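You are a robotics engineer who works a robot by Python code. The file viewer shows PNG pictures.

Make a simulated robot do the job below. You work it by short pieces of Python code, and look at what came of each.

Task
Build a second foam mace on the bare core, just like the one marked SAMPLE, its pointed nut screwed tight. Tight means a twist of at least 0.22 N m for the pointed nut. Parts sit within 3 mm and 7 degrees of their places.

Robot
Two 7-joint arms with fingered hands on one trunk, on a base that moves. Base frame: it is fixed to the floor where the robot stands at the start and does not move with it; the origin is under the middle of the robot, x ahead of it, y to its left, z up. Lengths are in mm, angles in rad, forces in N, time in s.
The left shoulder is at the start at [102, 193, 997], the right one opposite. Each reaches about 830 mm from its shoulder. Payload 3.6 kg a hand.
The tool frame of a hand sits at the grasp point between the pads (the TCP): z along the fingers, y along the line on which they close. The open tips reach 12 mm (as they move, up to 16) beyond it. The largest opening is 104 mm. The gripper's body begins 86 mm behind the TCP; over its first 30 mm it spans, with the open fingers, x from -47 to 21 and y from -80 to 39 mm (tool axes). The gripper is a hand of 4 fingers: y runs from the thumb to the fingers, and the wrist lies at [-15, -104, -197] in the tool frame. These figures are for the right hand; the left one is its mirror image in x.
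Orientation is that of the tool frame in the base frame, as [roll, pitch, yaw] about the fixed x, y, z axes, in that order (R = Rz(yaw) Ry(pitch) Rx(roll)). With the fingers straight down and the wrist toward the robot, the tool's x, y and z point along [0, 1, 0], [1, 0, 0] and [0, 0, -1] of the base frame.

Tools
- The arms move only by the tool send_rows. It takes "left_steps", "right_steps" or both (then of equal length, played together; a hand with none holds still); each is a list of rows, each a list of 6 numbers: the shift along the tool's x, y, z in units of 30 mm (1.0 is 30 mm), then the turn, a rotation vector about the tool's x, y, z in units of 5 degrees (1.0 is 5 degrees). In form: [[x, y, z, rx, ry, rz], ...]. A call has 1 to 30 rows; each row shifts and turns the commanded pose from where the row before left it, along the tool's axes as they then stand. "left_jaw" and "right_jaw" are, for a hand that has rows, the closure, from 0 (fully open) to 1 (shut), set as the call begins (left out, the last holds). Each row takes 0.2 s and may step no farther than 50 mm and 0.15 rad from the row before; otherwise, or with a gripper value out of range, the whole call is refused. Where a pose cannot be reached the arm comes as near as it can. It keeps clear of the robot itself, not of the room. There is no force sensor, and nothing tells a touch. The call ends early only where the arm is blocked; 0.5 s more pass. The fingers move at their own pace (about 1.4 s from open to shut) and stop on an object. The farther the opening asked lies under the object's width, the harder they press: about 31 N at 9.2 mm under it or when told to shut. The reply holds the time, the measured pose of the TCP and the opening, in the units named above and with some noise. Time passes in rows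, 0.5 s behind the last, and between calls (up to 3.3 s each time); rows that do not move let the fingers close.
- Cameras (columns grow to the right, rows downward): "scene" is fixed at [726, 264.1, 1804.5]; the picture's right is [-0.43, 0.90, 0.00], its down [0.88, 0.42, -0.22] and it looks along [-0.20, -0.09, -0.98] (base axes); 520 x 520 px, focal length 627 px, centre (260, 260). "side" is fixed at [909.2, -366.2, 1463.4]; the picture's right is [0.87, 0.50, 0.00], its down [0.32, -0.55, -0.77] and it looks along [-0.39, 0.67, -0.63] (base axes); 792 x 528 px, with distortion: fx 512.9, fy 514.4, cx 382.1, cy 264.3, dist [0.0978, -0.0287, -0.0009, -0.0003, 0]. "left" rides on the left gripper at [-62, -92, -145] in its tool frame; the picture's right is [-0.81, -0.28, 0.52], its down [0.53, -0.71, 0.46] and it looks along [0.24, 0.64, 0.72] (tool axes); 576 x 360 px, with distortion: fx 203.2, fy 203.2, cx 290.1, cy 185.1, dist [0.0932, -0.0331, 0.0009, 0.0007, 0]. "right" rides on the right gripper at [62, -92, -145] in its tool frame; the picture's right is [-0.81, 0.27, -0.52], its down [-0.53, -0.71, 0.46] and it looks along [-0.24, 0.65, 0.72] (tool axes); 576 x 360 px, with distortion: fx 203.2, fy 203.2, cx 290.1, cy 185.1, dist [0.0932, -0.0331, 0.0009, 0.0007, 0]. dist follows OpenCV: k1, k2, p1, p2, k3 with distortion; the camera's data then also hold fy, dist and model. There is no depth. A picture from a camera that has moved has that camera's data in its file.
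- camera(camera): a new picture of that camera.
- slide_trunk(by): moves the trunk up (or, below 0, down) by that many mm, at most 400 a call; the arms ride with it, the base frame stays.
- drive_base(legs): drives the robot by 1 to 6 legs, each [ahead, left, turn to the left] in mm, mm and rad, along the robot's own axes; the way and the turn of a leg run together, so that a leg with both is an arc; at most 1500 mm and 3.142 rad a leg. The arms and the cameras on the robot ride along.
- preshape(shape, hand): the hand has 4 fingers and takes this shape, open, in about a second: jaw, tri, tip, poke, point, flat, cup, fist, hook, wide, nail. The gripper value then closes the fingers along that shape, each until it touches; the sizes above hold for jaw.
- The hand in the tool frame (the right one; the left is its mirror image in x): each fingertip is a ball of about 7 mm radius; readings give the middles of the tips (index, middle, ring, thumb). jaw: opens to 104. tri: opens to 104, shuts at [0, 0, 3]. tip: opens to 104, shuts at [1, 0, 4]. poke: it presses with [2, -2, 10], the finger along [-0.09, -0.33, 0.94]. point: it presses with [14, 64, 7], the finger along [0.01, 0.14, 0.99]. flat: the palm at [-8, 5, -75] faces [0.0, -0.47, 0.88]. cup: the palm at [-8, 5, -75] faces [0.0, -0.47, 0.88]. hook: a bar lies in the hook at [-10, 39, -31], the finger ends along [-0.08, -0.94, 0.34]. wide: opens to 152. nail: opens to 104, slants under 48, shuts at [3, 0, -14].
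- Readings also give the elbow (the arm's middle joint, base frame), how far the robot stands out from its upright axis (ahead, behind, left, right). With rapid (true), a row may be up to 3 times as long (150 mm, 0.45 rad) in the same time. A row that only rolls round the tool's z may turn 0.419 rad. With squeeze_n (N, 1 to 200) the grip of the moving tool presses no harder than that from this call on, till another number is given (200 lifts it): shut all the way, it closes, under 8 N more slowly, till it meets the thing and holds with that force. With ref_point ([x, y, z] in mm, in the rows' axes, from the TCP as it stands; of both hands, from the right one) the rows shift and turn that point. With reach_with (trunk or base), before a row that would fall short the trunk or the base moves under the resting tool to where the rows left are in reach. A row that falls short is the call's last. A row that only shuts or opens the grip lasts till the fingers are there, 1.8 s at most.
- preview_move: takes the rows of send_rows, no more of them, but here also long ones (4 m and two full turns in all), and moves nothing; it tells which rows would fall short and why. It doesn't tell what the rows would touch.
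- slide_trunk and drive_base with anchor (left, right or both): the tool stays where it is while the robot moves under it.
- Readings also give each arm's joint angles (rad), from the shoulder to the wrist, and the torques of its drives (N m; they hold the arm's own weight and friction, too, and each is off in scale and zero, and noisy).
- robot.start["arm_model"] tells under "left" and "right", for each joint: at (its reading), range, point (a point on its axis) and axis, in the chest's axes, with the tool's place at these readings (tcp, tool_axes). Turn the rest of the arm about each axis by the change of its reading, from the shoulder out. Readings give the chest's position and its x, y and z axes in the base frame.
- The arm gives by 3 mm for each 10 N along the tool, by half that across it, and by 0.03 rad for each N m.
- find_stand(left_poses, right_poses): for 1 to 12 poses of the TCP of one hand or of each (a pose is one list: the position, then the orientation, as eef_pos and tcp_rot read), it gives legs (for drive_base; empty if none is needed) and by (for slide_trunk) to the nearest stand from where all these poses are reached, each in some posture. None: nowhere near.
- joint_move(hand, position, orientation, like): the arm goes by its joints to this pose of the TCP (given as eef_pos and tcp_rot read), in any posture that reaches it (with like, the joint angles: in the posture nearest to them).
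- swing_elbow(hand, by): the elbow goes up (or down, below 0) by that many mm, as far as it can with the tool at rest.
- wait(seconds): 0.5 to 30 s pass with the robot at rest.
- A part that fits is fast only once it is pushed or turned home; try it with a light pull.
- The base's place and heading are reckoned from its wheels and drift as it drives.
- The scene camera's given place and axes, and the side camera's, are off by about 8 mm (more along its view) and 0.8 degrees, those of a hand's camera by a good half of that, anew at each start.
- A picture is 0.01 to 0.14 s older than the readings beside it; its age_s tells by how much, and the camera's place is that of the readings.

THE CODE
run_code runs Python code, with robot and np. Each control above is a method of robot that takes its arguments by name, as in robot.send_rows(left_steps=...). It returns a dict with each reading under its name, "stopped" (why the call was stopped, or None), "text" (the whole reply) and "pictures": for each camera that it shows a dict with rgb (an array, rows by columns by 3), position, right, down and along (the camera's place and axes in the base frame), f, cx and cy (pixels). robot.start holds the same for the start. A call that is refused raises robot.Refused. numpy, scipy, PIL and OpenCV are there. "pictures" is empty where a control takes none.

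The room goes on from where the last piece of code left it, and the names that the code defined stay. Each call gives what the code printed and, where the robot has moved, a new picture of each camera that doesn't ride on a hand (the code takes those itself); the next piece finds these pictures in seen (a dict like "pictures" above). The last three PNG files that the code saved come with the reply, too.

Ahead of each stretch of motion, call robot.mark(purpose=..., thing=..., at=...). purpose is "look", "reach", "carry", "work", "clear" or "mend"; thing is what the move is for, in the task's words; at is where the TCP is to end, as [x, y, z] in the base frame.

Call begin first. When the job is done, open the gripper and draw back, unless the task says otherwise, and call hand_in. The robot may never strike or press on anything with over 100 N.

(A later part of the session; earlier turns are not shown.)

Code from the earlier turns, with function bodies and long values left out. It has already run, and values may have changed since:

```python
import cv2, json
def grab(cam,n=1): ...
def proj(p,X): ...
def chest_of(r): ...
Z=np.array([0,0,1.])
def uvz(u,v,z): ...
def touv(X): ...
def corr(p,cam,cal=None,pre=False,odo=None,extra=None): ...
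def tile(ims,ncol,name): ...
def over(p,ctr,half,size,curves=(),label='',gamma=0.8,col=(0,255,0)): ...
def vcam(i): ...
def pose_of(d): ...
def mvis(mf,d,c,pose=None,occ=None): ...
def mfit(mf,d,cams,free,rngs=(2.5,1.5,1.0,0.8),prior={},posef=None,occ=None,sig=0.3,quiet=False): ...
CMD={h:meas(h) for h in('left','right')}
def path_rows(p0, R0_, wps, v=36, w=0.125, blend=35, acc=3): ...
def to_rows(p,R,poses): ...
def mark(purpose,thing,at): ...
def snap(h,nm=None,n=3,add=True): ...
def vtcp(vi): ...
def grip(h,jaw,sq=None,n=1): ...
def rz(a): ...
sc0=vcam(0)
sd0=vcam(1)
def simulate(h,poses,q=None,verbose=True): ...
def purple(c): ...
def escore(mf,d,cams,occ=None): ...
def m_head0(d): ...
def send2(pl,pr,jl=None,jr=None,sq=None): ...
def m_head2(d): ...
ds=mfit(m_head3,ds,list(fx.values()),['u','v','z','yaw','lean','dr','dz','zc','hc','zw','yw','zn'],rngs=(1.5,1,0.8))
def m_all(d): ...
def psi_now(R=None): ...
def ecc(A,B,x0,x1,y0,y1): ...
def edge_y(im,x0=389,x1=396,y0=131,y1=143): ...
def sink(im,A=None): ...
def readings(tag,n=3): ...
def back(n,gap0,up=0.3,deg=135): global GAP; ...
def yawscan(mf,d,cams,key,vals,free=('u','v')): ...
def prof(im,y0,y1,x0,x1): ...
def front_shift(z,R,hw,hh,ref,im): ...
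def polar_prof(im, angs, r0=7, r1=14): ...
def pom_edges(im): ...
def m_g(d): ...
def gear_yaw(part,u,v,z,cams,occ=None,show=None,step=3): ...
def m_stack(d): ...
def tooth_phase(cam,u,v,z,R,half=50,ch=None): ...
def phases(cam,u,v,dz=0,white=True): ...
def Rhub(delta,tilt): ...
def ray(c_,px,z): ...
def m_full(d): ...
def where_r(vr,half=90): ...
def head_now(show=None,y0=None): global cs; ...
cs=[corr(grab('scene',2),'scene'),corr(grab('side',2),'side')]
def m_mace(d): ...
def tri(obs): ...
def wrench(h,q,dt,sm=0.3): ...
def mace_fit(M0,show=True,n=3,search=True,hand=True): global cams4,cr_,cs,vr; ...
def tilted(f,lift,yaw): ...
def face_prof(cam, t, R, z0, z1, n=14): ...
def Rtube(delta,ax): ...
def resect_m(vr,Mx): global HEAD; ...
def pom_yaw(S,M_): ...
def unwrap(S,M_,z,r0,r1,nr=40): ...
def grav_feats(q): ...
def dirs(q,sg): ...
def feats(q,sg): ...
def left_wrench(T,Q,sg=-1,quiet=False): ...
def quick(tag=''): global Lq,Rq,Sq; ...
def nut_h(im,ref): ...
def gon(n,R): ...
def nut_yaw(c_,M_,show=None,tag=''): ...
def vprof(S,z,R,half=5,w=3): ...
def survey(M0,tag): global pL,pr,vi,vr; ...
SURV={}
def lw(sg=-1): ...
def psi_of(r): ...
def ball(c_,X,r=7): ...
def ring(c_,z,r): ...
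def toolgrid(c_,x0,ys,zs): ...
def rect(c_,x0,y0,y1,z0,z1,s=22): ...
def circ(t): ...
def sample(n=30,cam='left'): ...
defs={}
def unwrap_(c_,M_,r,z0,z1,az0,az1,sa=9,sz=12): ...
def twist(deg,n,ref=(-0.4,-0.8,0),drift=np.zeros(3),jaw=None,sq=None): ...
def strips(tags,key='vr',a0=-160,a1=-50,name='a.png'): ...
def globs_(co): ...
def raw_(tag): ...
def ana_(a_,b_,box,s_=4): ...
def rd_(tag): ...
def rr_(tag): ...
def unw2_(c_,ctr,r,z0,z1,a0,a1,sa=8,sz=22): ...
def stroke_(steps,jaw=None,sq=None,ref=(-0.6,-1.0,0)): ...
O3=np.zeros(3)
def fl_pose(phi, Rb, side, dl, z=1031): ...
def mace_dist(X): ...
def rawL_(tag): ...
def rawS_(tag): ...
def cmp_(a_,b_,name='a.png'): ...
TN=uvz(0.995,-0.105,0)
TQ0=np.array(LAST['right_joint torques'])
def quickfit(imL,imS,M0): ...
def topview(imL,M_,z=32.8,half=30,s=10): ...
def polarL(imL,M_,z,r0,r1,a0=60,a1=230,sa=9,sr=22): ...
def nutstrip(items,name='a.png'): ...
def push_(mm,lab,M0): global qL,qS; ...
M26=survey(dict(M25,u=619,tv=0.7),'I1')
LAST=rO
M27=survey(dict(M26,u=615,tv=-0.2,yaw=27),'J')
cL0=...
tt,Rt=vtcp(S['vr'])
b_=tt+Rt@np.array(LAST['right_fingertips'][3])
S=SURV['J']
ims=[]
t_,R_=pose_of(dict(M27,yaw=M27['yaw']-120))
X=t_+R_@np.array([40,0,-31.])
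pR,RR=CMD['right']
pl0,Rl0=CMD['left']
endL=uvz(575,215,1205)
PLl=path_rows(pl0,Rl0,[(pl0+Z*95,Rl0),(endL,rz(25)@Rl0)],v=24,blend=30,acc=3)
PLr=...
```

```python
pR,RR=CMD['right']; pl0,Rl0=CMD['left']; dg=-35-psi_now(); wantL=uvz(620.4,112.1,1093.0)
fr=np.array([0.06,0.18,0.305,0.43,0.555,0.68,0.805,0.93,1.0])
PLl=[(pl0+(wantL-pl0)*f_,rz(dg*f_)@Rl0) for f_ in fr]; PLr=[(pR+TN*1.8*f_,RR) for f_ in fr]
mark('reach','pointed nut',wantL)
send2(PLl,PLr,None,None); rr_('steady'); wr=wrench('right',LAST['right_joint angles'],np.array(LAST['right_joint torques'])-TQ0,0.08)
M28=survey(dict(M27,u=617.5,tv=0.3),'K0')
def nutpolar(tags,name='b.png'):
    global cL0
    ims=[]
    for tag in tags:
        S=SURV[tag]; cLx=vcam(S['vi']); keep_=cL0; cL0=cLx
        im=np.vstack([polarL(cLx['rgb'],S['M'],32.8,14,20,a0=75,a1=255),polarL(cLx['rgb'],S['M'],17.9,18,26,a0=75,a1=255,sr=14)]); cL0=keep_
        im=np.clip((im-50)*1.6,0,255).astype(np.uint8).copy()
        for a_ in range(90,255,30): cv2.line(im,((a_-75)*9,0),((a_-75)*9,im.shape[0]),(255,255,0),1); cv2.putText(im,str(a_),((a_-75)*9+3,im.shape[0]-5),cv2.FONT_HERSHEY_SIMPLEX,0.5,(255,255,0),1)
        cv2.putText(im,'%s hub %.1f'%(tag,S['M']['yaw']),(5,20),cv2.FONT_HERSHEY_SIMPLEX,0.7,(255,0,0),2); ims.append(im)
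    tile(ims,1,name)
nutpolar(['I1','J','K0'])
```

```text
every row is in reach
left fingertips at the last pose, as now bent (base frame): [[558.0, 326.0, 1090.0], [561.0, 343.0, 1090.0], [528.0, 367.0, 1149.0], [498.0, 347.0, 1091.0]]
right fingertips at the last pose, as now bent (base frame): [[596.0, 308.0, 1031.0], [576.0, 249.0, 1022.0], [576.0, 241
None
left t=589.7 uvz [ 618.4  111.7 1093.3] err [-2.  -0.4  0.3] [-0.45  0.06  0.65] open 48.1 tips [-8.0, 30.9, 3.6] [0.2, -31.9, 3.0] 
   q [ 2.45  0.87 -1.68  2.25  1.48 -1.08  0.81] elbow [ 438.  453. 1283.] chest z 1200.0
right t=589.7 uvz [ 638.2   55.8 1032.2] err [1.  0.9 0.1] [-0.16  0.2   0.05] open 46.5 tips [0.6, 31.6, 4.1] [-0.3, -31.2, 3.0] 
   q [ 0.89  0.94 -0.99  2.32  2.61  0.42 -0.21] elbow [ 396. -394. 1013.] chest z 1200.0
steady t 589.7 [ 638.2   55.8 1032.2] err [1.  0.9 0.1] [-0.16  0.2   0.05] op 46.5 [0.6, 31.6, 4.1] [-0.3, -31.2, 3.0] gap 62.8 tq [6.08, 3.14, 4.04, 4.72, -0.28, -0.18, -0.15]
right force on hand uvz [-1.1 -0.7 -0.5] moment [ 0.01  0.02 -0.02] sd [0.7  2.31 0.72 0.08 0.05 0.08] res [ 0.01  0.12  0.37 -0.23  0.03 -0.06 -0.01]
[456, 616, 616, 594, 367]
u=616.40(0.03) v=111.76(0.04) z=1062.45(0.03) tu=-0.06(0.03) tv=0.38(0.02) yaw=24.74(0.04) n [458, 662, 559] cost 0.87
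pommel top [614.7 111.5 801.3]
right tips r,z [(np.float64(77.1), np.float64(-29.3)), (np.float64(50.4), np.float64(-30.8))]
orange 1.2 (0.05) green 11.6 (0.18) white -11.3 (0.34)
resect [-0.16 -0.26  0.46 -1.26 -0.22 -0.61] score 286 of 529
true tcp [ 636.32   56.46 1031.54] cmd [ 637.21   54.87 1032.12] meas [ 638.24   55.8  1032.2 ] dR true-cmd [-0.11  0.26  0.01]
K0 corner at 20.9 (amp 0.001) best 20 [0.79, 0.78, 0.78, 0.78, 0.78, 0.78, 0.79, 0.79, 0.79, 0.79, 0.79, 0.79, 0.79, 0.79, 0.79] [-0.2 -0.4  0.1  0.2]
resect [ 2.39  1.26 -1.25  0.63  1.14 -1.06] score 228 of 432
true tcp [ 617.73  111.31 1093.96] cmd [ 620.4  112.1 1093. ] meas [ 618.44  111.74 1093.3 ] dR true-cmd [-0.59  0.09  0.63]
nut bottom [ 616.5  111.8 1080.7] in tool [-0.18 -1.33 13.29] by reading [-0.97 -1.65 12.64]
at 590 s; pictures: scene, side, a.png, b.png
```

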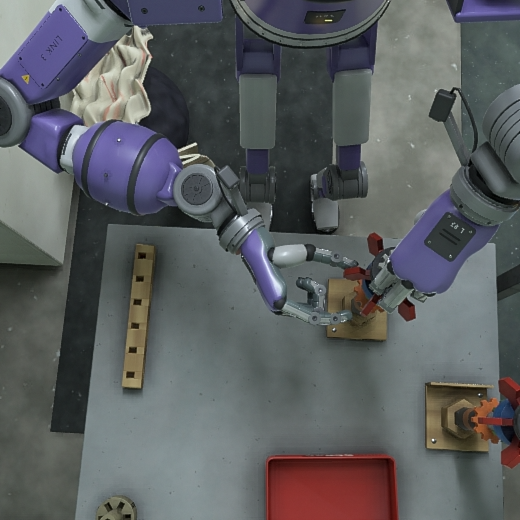

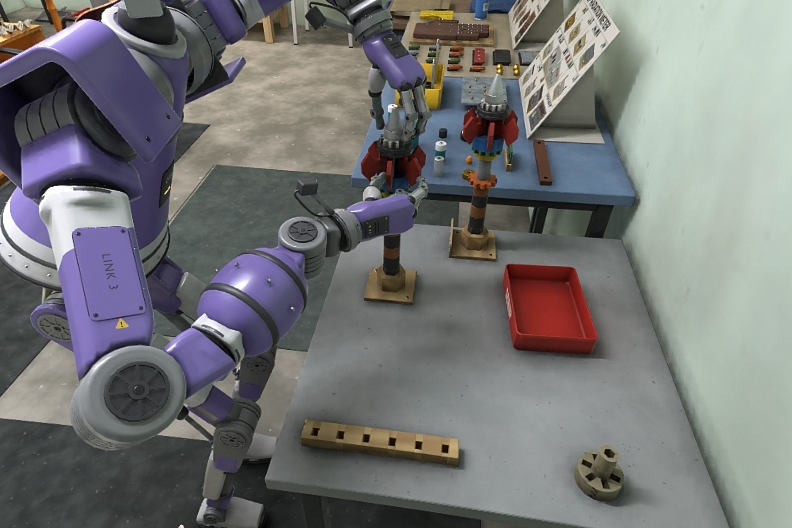

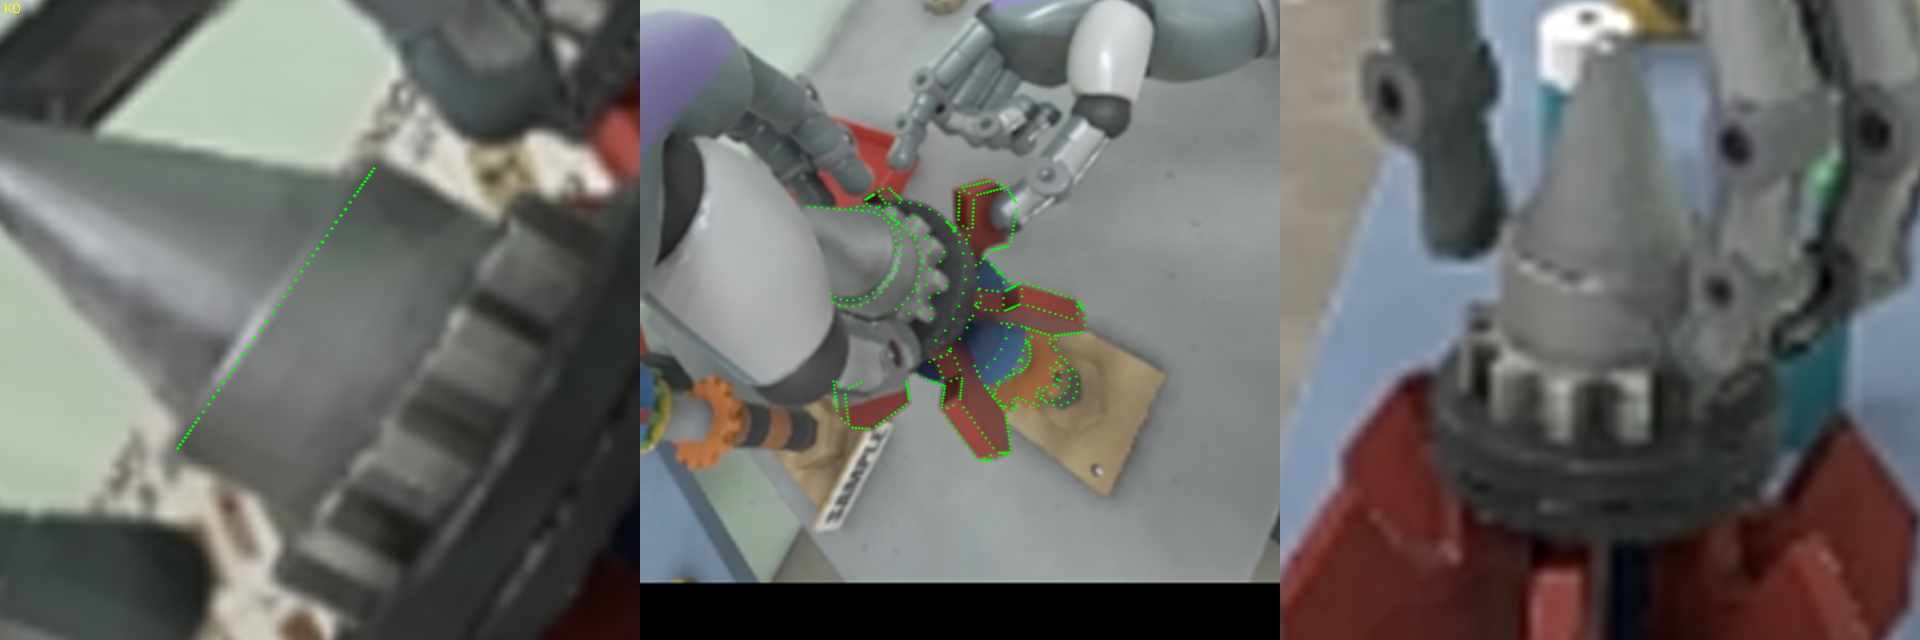

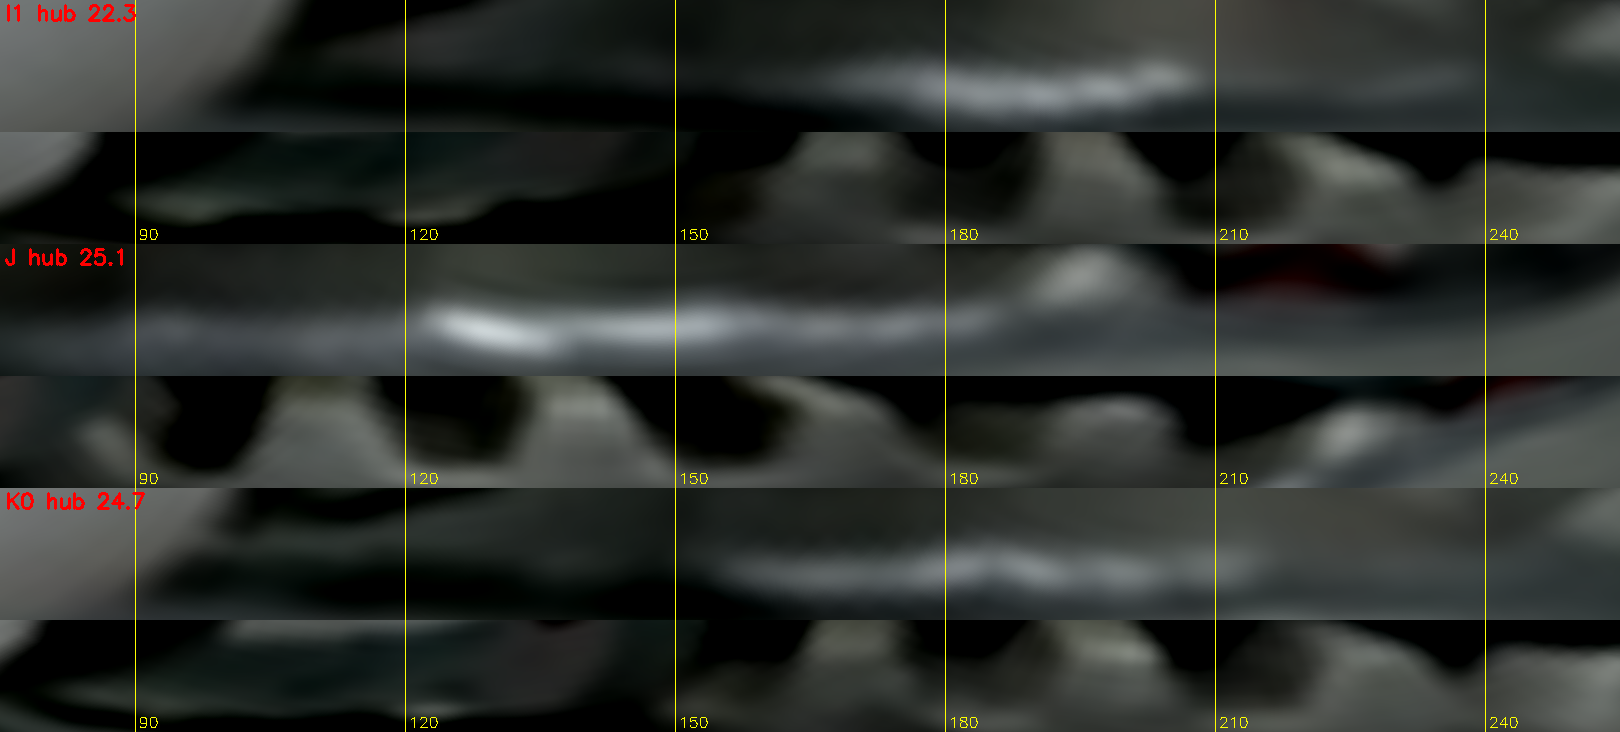

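```python
import inspect
mark('work','pointed nut',uvz(618.2,112.2,1092))
steps=[(0,O3),(0,uvz(-0.5,0.3,-0.1)),(-12,uvz(-0.3,0.2,-0.1)),(-20,uvz(-0.3,0.2,-0.2)),(-20,uvz(-0.2,0.2,-0.2)),(-15,uvz(-0.1,0.2,-0.2))]
rB=LAST
rI=stroke_(steps,0.79,14)
cmdI=CMD['left']
grip('left',0.54)
rO=LAST
print(rI['stopped'],rO['stopped'])
LAST=rB; print('before',rB['left_joint torques'])
LAST=rI; print(rd_('spun')); rr_('spun'); print(rI['left_joint torques'])
LAST=rO; print(rd_('open')); rr_('open'); print(rO['left_joint torques'])
```

```text
left t=593.2 uvz [ 615.8  111.9 1092.3] err [-2.4 -0.3  0.1] [-0.4   0.2   0.44] open 48.5 tips [-7.9, 30.6, 3.7] [-0.2, -32.2, 2.5] 
   q [ 2.2   0.77 -1.48  1.82  2.21 -1.27 -0.81] elbow [ 476.  433. 1238.] chest z 1200.6
None None
before [10.29, -1.44, 6.73, -0.42, -0.48, 0.43, -0.07]
spun t 592.0 [ 612.5  112.7 1092.4] lag 0.27 R 21.4 [10.  -0.1] op 23.9 [-8.7, 10.3, 2.1] [9.2, 21.3, 4.1] [-5.1, -15.2, 1.4]
force tool [-6.5 -1.7 -1.7] Mz 0.008 +- 0.054 dt [-0.14 -0.62  0.36 -1.33 -0.97  1.17 -0.25]
(np.float64(21.379195815941998), array([-6.689,  0.483,  1.72 , -0.013,  0.001,  0.008]))
spun t 592.0 [ 636.8   56.3 1031.8] err [-0.4  1.4 -0.3] [-0.16  0.2   0.05] op 47.1 [0.6, 31.6, 4.1] [0.9, -30.6, 3.4] gap 62.2 tq [5.98, 3.46, 4.26, 4.72, -0.43, -0.29, -0.02]
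[12.67, -0.85, 7.63, -0.73, -0.45, 1.59, -0.26]
open t 593.2 [ 615.8  111.9 1092.3] lag 0.44 R 32.2 [ 2.2 -0. ] op 48.5 [-7.9, 30.6, 3.7] [8.9, 31.5, 4.3] [-0.2, -32.2, 2.5]
force tool [-0.   0.1 -0.9] Mz -0.072 +- 0.054 dt [ 0.03  0.68 -0.23  0.71 -0.21  0.02  0.02]
(np.float64(32.248949857620644), array([ 0.01 , -0.043,  0.917, -0.028,  0.042, -0.072]))
open t 593.2 [ 638.4   56.4 1032.6] err [1.2 1.5 0.5] [-0.16  0.2   0.05] op 47.6 [0.6, 31.6, 4.1] [0.4, -31.6, 3.5] gap 63.2 tq [6.03, 2.99, 4.44, 4.91, -0.29, -0.12, -0.2]
[12.88, 0.46, 7.05, 1.31, 0.31, 0.45, 0.02]
at 593 s; pictures: scene, side
```

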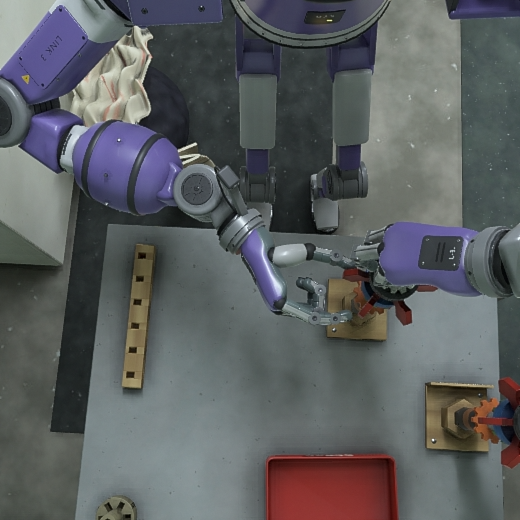

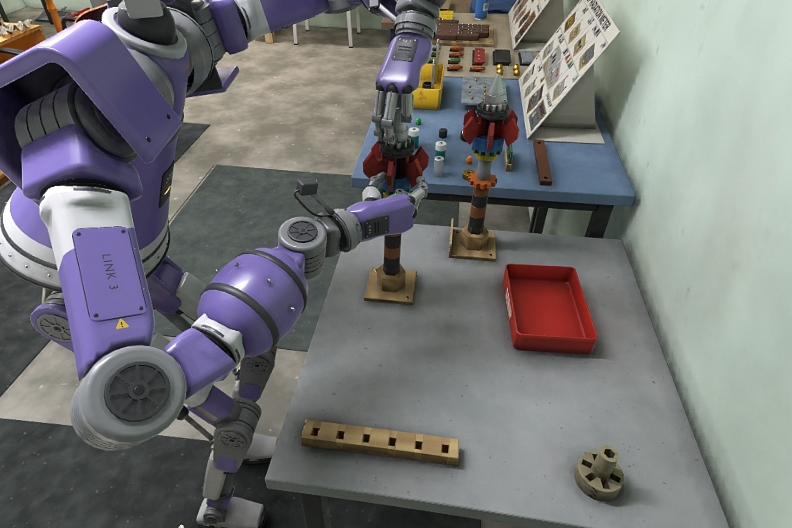

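```python
M29=survey(dict(M28,u=615,yaw=26),'K1')
print(M29)
nutpolar(['K0','K1'])
```

```text
[365, 360, 352, 430, 365]
u=620.20(0.03) v=111.63(0.05) z=1062.60(0.03) tu=-0.16(0.03) tv=1.10(0.02) yaw=25.06(0.05) n [384, 651, 500] cost 0.90
pommel top [615.2 110.9 801.5]
right tips r,z [(np.float64(74.2), np.float64(-28.5)), (np.float64(49.9), np.float64(-30.1))]
orange -5.7 (0.03) green 5.8 (0.19) white -13.9 (0.30)
resect [ 0.33 -0.05 -0.1   0.09  0.3   0.43] score 230 of 455
true tcp [ 636.11   55.88 1031.08] cmd [ 637.21   54.87 1032.12] meas [ 638.38   56.4  1032.6 ] dR true-cmd [-0.08  0.3  -0.09]
K1 corner at 11.3 (amp 0.002) best 10 [0.63, 0.63, 0.63, 0.64, 0.64, 0.64, 0.64, 0.64, 0.64, 0.63, 0.63, 0.63, 0.63, 0.63, 0.63] [-0.8  0.9  0.  -0.3]
resect [ 3.46 -1.1   3.9  -0.2  -0.73 -2.23] score 172 of 361
true tcp [ 612.56  109.01 1088.65] cmd [ 618.22  112.18 1092.2 ] meas [ 615.78  111.87 1092.3 ] dR true-cmd [-0.56  0.22  0.59]
nut bottom [ 620.5  111.7 1080.8] in tool [ 7.32 -4.27  7.79] by reading [ 4.73 -0.86 11.48]
{'u': 620.1981340649749, 'v': 111.6265441181208, 'z': 1062.602639229729, 'Rs': 12.177589850116338, 'af': 12.295821319611504, 'hs': 45.146777805907476, 'h': 70.85882733512814, 'Ro': 29.76896786095689, 's0': 13.366413064272157, 's1': 25.284793114737496, 'sw': 8.211186370839883, 'yaw': 25.064076572219342, '_cost': 0.903329417096712, '_sd': {'u': np.float64(0.03246941598463228), 'v': np.float64(0.0531219642025755), 'z': np.float64(0.03435807959292847), 'tu': np.float64(0.0291541234457191), 'tv': np.float64(0.018633852086209757), 'yaw': np.float64(0.05264158332433144)}, '_n': [384, 651, 500], 'tu': -0.15896345827869454, 'tv': 1.09818979588935, 'lean': 2.2777555311929634, 'dr': 0.12083168902311962, 'dz': 0.9290684618834484, 'zc': 7.485828869975529, 'hc':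 13.536701764610296, 'zw': 17.909107609629544, 'yw': -5.792501191618089, 'zn': 18.735572148288973, 'wu': 0.5395751880432456, 'wv': 0.36461101380235494, 'yg': -2.5537882114524173, 'yo': 1.0082036966703378, 'gap': 0.3}
at 593 s; pictures: a.png, b.png
```

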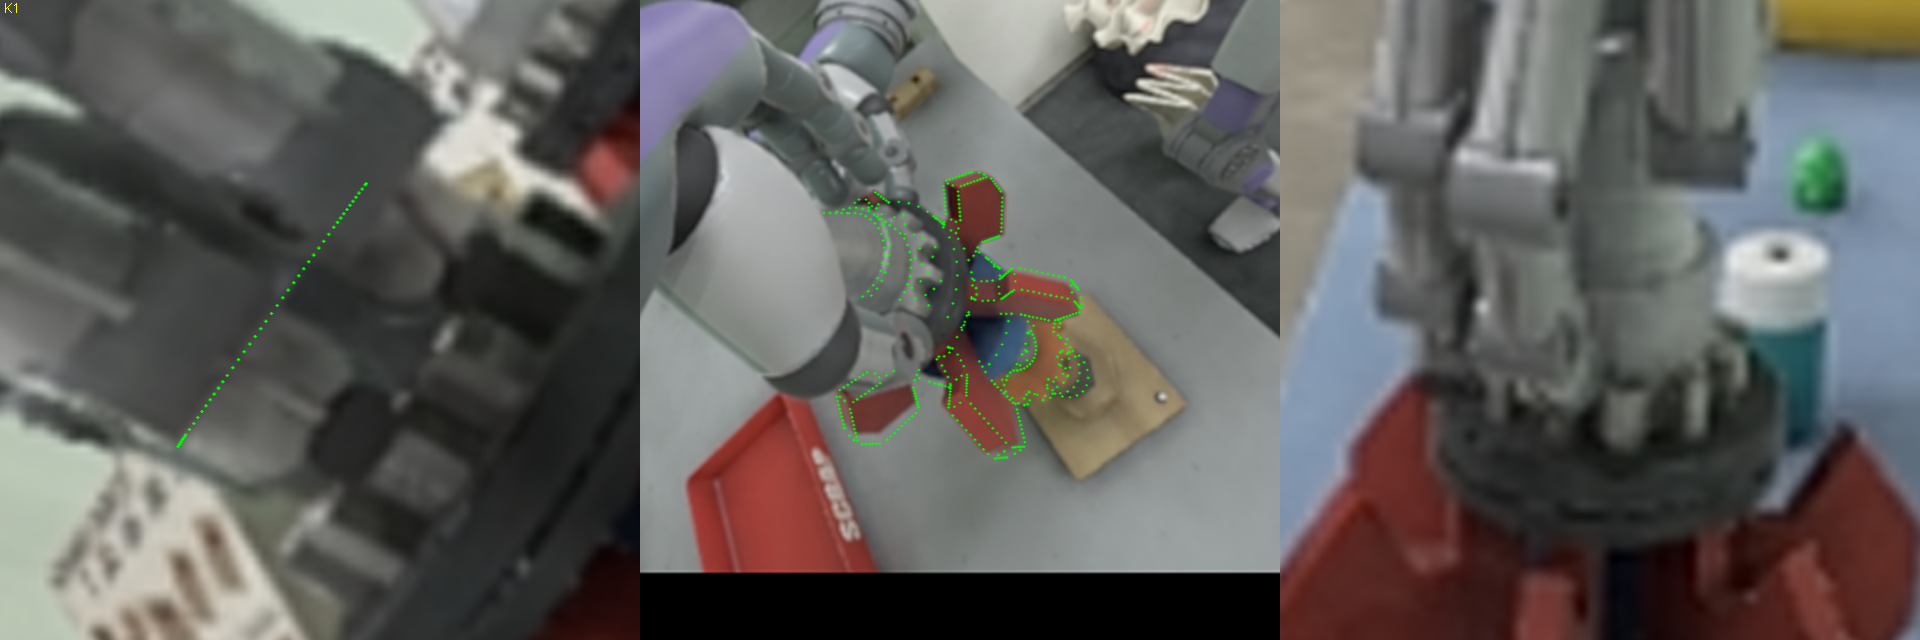

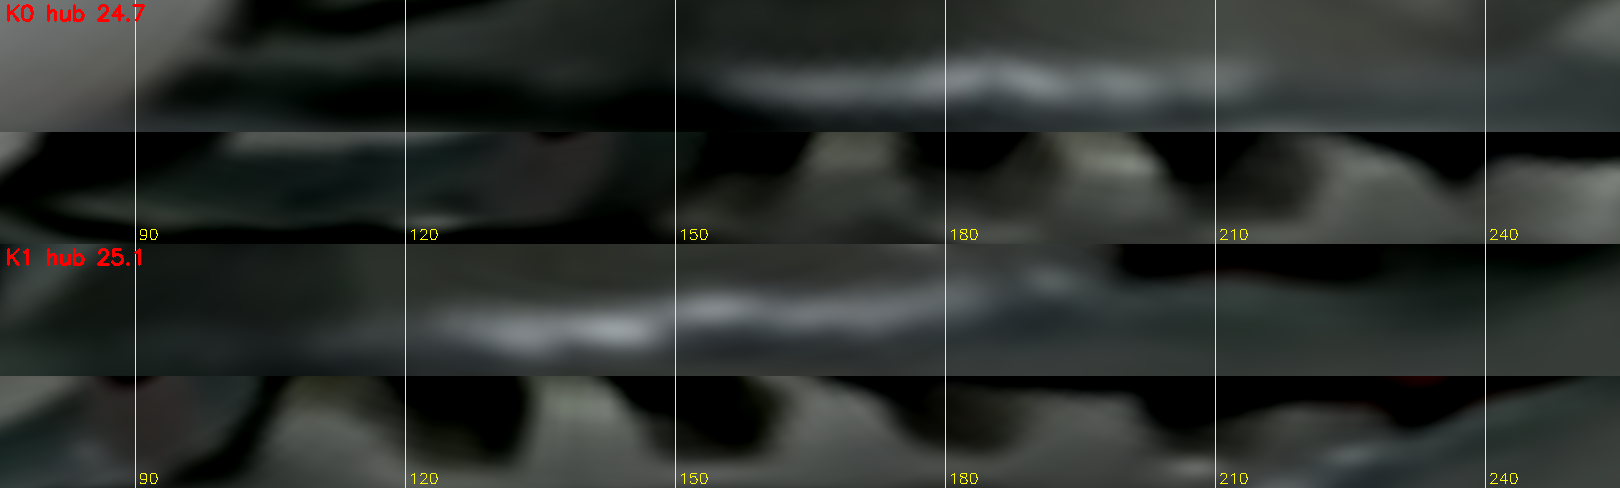

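```python
pl0,Rl0=CMD['left']; pR,RR=CMD['right']
print(touv(pl0),psi_now(),touv(pR),touv(TN))
PLl=path_rows(pl0,Rl0,[(pl0+Z*95,Rl0),(uvz(575,215,1205),rz(25)@Rl0)],v=24,blend=30,acc=3)
PLr=path_rows(pR,RR,[(pR-TN*5-RR[:,2]*45,rz(-3)@RR),(uvz(650,-110,950),rz(-40)@RR)],v=20,blend=18,acc=3)
print(len(PLl),len(PLr))
for a in PLl: print('L',touv(a[0]).round(1))
for a in PLr: print('R',touv(a[0]).round(1))
```

```text
[ 618.216  112.179 1092.2  ] -101.99999999999996 [ 637.213   54.867 1032.122] [ 0.995 -0.105  0.   ]
11 12
L [ 618.2  112.2 1099.9]
L [ 618.2  112.2 1115.3]
L [ 618.2  112.2 1138.4]
L [ 618.2  112.3 1161.4]
L [ 615.8  117.9 1179.3]
L [ 610.1  131.5 1189.8]
L [ 601.5  151.9 1194.1]
L [ 592.7  172.9 1197.7]
L [ 583.8  194.  1201.4]
L [ 577.9  208.  1203.8]
L [ 575.  215. 1205.]
R [ 635.8   48.6 1032.2]
R [ 633.1   36.  1032.2]
R [ 629.6   17.4 1031.3]
R [ 629.6    0.4 1025.1]
R [ 632.4  -15.4 1014.5]
R [ 635.3  -31.2 1003.8]
R [638.3 -47.  993. ]
R [641.2 -62.7 982.3]
R [644.1 -78.5 971.5]
R [647.1 -94.2 960.8]
R [ 649.  -104.7  953.6]
R [ 650. -110.  950.]
at 593 s; pictures: none, as the robot has not moved
```

```python
CH=chest_of(LAST)
simulate('left',PLl); simulate('right',PLr)
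mark('clear','pointed nut',uvz(575,215,1205))
send2(PLl,PLr,None,0.4)
```

```text
end q [ 2.48  1.09 -1.41  1.92  2.28 -1.43 -0.44] elbow [ 379.  496. 1270.] min margin 0.49 err 0.0 torso 343 clear [-27. 106. 327.]
end q [ 0.17  0.9  -0.58  2.29  1.99  0.85  0.11] elbow [ 263. -399.  987.] min margin 0.12 err 0.0 torso 348 clear [  3. 176. 133.]
every row is in reach
left fingertips at the last pose, as now bent (base frame): [[458.0, 388.0, 1201.0], [473.0, 399.0, 1201.0], [464.0, 439.0, 1260.0], [429.0, 444.0, 1202.0]]
right fingertips at the last pose, as now bent (base frame): [[672.0, 139.0, 949.0], [619.0, 106.0, 940.0], [613.0, 100.0
None
left t=596.0 uvz [ 572.6  214.2 1205.3] err [-2.4 -0.8  0.3] [-0.52  0.05  0.48] open 48.2 tips [-7.9, 30.6, 3.7] [-0.2, -32.2, 2.5] 
   q [ 2.44  1.1  -1.38  1.92  2.27 -1.43 -0.43] elbow [ 376.  497. 1268.] chest z 1201.3
right t=596.0 uvz [ 651.  -108.9  948.5] err [ 1.   1.1 -1.5] [ 0.12 -0.06  0.12] open 61.5 tips [0.6, 38.4, 3.8] [0.0, -40.6, 3.4] 
   q [ 0.21  0.92 -0.63  2.28  1.99  0.88  0.13] elbow [ 271. -401.  989.] chest z 1201.3
at 596 s; pictures: scene, side
```

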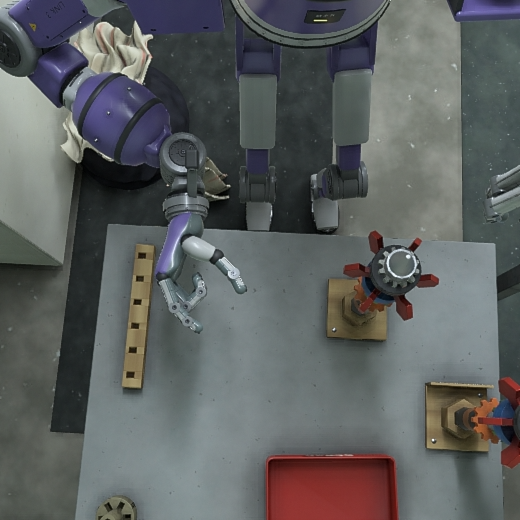

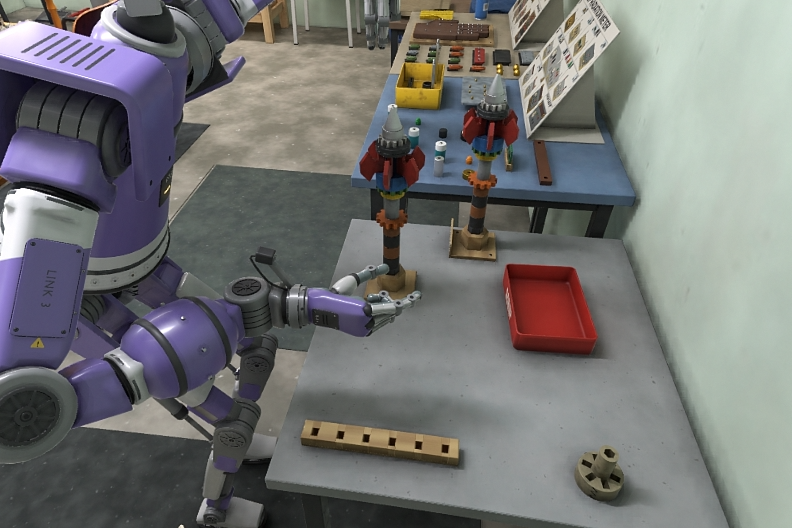

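```python
M30=mace_fit([dict(M29,u=615,tv=0,tu=0)],hand=False,search=True,n=6,show=True)
print({k:(round(v,2) if isinstance(v,float) else v) for k,v in M30.items() if k in('u','v','z','tu','tv','yaw')})
print({k:(round(v,2) if isinstance(v,float) else v) for k,v in ds.items() if not k.startswith('_')})
```

```text
[592, 591, 591, 346, 332]
u=614.42(0.03) v=110.66(0.04) z=1062.87(0.06) tu=0.01(0.03) tv=-0.03(0.02) yaw=22.41(0.04) n [695, 814] cost 0.87
pommel top [614.6 110.7 801.7]
right tips r,z [(np.float64(253.3), np.float64(-113.5)), (np.float64(188.4), np.float64(-114.6))]
{'u': 614.42, 'v': 110.66, 'z': 1062.87, 'yaw': 22.41, 'tu': 0.01, 'tv': -0.03}
{'u': 787.37, 'v': 272.64, 'z': 1064.37, 'Rs': 12.18, 'af': 12.3, 'hs': 45.15, 'h': 70.86, 'Ro': 29.77, 's0': 13.37, 's1': 25.28, 'sw': 8.21, 'yaw': 29.26, 'tu': 0, 'tv': 0, 'lean': 0.29, 'dr': 0.0, 'dz': 0.61, 'zc': 6.83, 'hc': 12.41, 'zw': 18.01, 'yw': -1.24, 'zn': 18.48}
at 596 s; pictures: a.png
```

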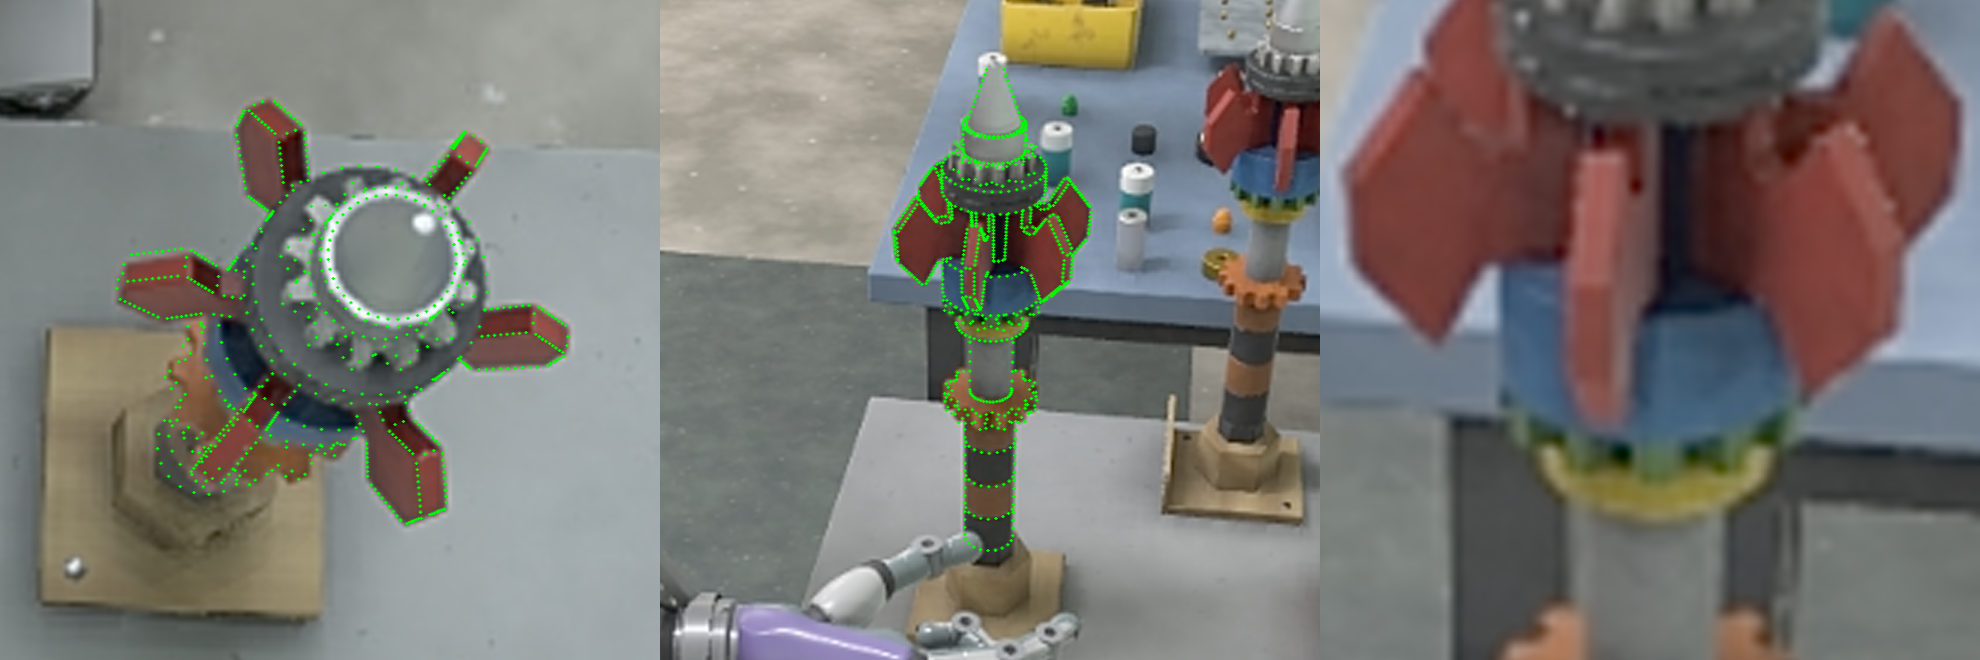

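```python
print(phases(cs[1],M30['u']-0.3,M30['v']+0.4,M30['z']-1062.4))
for k,S in SURV.items():
    M=S['M']; print(k,[round(M[x],2) for x in('u','v','z','tu','tv','yaw')])
```

```text
orange -10.4 (0.18) green 8.3 (0.22) white 12.0 (0.19)
lead [613.49, 112.8, 1063.07, -0.45, -0.52, 34.4]
t26 [613.98, 110.78, 1062.68, 0.22, -0.5, 23.25]
rest [613.97, 110.74, 1062.71, 0.27, -0.5, 23.22]
C [615.85, 110.05, 1062.82, 0.39, 0.43, 19.25]
C2 [614.59, 111.75, 1062.58, -0.09, -0.18, 19.41]
C3 [614.28, 110.34, 1062.42, 0.25, -0.25, 19.66]
D [614.83, 110.42, 1062.54, 0.39, -0.05, 17.37]
E0 [614.9, 110.53, 1062.54, 0.4, -0.03, 18.87]
E [614.63, 110.31, 1062.65, 0.41, -0.1, 19.38]
F1 [616.06, 111.18, 1064.82, 0.06, 0.46, 14.64]
F2 [614.57, 110.76, 1062.76, 0.02, -0.53, 24.33]
G0 [614.8, 110.19, 1062.29, 0.32, -0.55, 24.6]
G [614.53, 110.3, 1062.47, 0.19, -0.6, 22.21]
H0 [614.65, 110.44, 1063.64, -0.02, -0.19, 21.3]
I0 [621.99, 109.73, 1064.24, -0.0, 1.39, 21.8]
I1 [619.92, 109.47, 1062.97, 0.34, 0.72, 22.32]
J [615.54, 110.44, 1062.78, -0.03, -0.08, 25.09]
K0 [616.4, 111.76, 1062.45, -0.06, 0.38, 24.74]
K1 [620.2, 111.63, 1062.6, -0.16, 1.1, 25.06]
at 596 s; pictures: none, as the robot has not moved
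```

```python
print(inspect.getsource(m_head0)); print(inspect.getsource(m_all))
CSF=cs
def cm(c_): return dict(c_,mask=purple(c_))
for tag,cc,M in [('now',CSF,M30)]+[(t,[SURV[t]['scene'],SURV[t]['side']],SURV[t]['M']) for t in('K1','K0','J','I1','H0','G','G0','F2','E','rest')]:
    out=[]
    for nm,c_ in zip(('scene','side'),cc):
        best=[]
        for dy in(-3,0,3):
            d=mfit(m_head2,dict(M,yaw=M['yaw']+dy),[cm(c_)],['u','v','z','yaw'],rngs=(2.5,1.5,1.0),quiet=True,prior=dict(u=1.0,v=1.0,z=0.3)); best.append((escore(m_head2,d,[cm(c_)]).sum(),d))
        s_,d=max(best,key=lambda x:x[0]); out.append('%s u %.1f v %.1f z %.1f yaw %.2f sc %d'%(nm,d['u'],d['v'],d['z'],d['yaw'],s_))
    print(tag,'all %.2f |'%M['yaw'],' | '.join(out))
import types
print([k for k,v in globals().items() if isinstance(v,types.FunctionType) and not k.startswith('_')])
```

```text
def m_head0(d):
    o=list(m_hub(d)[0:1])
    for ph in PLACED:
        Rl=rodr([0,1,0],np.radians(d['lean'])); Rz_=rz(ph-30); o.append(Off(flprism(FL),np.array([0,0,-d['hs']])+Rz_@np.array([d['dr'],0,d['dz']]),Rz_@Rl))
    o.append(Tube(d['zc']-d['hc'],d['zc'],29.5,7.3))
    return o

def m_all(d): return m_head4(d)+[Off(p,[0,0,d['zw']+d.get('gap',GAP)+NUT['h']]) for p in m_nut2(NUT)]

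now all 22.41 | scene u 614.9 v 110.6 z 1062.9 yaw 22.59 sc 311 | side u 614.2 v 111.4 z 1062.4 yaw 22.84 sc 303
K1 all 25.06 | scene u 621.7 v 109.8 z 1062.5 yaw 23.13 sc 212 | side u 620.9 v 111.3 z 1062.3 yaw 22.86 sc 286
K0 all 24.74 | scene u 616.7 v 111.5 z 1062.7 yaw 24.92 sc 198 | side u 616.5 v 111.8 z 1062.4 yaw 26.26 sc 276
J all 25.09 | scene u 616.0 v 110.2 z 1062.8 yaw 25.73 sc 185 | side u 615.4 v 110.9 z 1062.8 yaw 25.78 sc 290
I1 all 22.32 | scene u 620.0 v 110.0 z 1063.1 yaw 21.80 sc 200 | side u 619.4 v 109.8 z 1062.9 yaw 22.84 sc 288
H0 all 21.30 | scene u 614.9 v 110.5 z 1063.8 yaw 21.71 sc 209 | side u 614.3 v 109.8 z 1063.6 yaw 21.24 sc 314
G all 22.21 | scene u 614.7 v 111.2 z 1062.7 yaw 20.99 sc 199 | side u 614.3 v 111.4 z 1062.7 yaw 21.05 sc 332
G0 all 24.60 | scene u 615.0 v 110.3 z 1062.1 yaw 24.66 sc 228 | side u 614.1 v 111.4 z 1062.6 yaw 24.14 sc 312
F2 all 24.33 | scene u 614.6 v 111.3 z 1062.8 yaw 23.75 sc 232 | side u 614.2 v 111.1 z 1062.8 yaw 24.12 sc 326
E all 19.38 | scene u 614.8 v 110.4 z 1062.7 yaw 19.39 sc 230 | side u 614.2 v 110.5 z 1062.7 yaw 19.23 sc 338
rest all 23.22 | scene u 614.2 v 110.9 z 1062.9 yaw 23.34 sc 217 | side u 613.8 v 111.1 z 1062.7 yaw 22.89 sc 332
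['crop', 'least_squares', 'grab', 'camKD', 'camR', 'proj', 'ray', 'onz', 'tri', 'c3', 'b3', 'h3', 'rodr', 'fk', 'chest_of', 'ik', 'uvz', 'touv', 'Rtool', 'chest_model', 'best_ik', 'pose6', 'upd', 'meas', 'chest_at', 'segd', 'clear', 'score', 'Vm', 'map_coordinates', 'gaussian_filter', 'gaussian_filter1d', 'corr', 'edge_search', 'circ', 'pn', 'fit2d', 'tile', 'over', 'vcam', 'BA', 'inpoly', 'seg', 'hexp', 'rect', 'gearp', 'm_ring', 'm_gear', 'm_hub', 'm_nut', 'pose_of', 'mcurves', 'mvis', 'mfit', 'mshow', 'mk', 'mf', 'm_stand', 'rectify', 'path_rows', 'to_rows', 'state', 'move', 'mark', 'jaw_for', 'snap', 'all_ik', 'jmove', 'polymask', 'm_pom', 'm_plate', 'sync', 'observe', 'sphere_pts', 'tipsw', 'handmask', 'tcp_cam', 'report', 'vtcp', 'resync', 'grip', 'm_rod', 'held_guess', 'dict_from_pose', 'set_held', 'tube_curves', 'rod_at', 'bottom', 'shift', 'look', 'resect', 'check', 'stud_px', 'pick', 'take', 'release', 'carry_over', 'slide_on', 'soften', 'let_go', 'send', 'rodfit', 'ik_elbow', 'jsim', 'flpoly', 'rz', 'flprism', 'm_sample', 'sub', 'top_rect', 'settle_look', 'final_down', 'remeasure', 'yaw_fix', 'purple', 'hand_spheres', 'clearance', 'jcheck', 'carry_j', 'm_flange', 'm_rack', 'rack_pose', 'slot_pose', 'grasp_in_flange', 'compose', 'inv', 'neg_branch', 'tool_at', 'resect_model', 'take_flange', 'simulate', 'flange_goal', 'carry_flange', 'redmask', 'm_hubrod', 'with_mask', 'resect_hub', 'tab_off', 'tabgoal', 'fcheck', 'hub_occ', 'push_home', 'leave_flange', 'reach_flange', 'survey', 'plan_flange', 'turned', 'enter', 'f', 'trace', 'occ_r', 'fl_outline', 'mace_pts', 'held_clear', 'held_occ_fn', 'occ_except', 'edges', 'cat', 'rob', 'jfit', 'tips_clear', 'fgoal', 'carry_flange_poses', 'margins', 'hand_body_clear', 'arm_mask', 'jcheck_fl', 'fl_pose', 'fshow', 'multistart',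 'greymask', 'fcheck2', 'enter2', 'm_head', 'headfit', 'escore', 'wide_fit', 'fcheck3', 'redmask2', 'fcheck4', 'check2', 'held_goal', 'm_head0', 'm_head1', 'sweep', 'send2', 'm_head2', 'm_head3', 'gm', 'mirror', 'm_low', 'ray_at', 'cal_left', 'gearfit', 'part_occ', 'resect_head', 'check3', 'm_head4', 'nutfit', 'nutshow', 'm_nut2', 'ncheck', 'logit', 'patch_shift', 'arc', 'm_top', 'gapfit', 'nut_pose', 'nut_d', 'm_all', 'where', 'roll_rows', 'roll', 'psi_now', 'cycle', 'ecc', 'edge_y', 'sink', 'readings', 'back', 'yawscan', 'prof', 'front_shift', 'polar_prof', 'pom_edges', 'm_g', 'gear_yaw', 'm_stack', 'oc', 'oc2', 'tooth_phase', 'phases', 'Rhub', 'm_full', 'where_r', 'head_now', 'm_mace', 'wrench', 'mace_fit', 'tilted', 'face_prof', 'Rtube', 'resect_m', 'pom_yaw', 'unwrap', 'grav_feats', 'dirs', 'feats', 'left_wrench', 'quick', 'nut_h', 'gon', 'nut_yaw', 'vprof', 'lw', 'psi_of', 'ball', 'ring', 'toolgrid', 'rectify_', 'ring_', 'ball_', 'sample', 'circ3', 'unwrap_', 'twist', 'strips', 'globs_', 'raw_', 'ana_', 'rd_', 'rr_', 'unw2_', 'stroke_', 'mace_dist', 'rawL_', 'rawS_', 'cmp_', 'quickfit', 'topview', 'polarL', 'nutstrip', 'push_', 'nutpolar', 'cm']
at 596 s; pictures: none, as the robot has not moved
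```

```python
SCn=corr(grab('scene',24),'scene'); SDn=corr(grab('side',24),'side')
ims=[]
X0=uvz(614.6,110.6,795)
for nm,c_ in (('sc0',sc0),('now',SCn)):
    c2=dict(SCn,rgb=c_['rgb']); ims.append(over(c2,proj(c2,X0)[0],20,480,[],label=nm,gamma=0.6))
for nm,c_ in (('sd0',sd0),('now',SDn)):
    c2=dict(SDn,rgb=c_['rgb']); ims.append(over(c2,proj(c2,X0)[0],20,480,[],label=nm,gamma=0.6))
# sample for comparison
X1=uvz(787.4,272.6,796)
ims.append(over(SCn,proj(SCn,X1)[0],20,480,[],label='sample',gamma=0.6))
ims.append(over(SDn,proj(SDn,X1)[0],20,480,[],label='sample',gamma=0.6))
pRn=snap('right',n=6); pLn=snap('left',n=6)
cRn=corr(pRn,'right'); cLn=corr(pLn,'left')
for c_ in (cRn,cLn):
    q=proj(c_,X0)[0]; print(q); ims.append(over(c_,q,30,480,[],gamma=0.6))
tile(ims,4,'a.png')
tile([np.clip(pRn['rgb'],0,255).astype(np.uint8),np.clip(pLn['rgb'],0,255).astype(np.uint8)],2,'b.png')
```

```text
[295.769 510.411]
[356.199 242.551]
at 596 s; pictures: a.png, b.png
```

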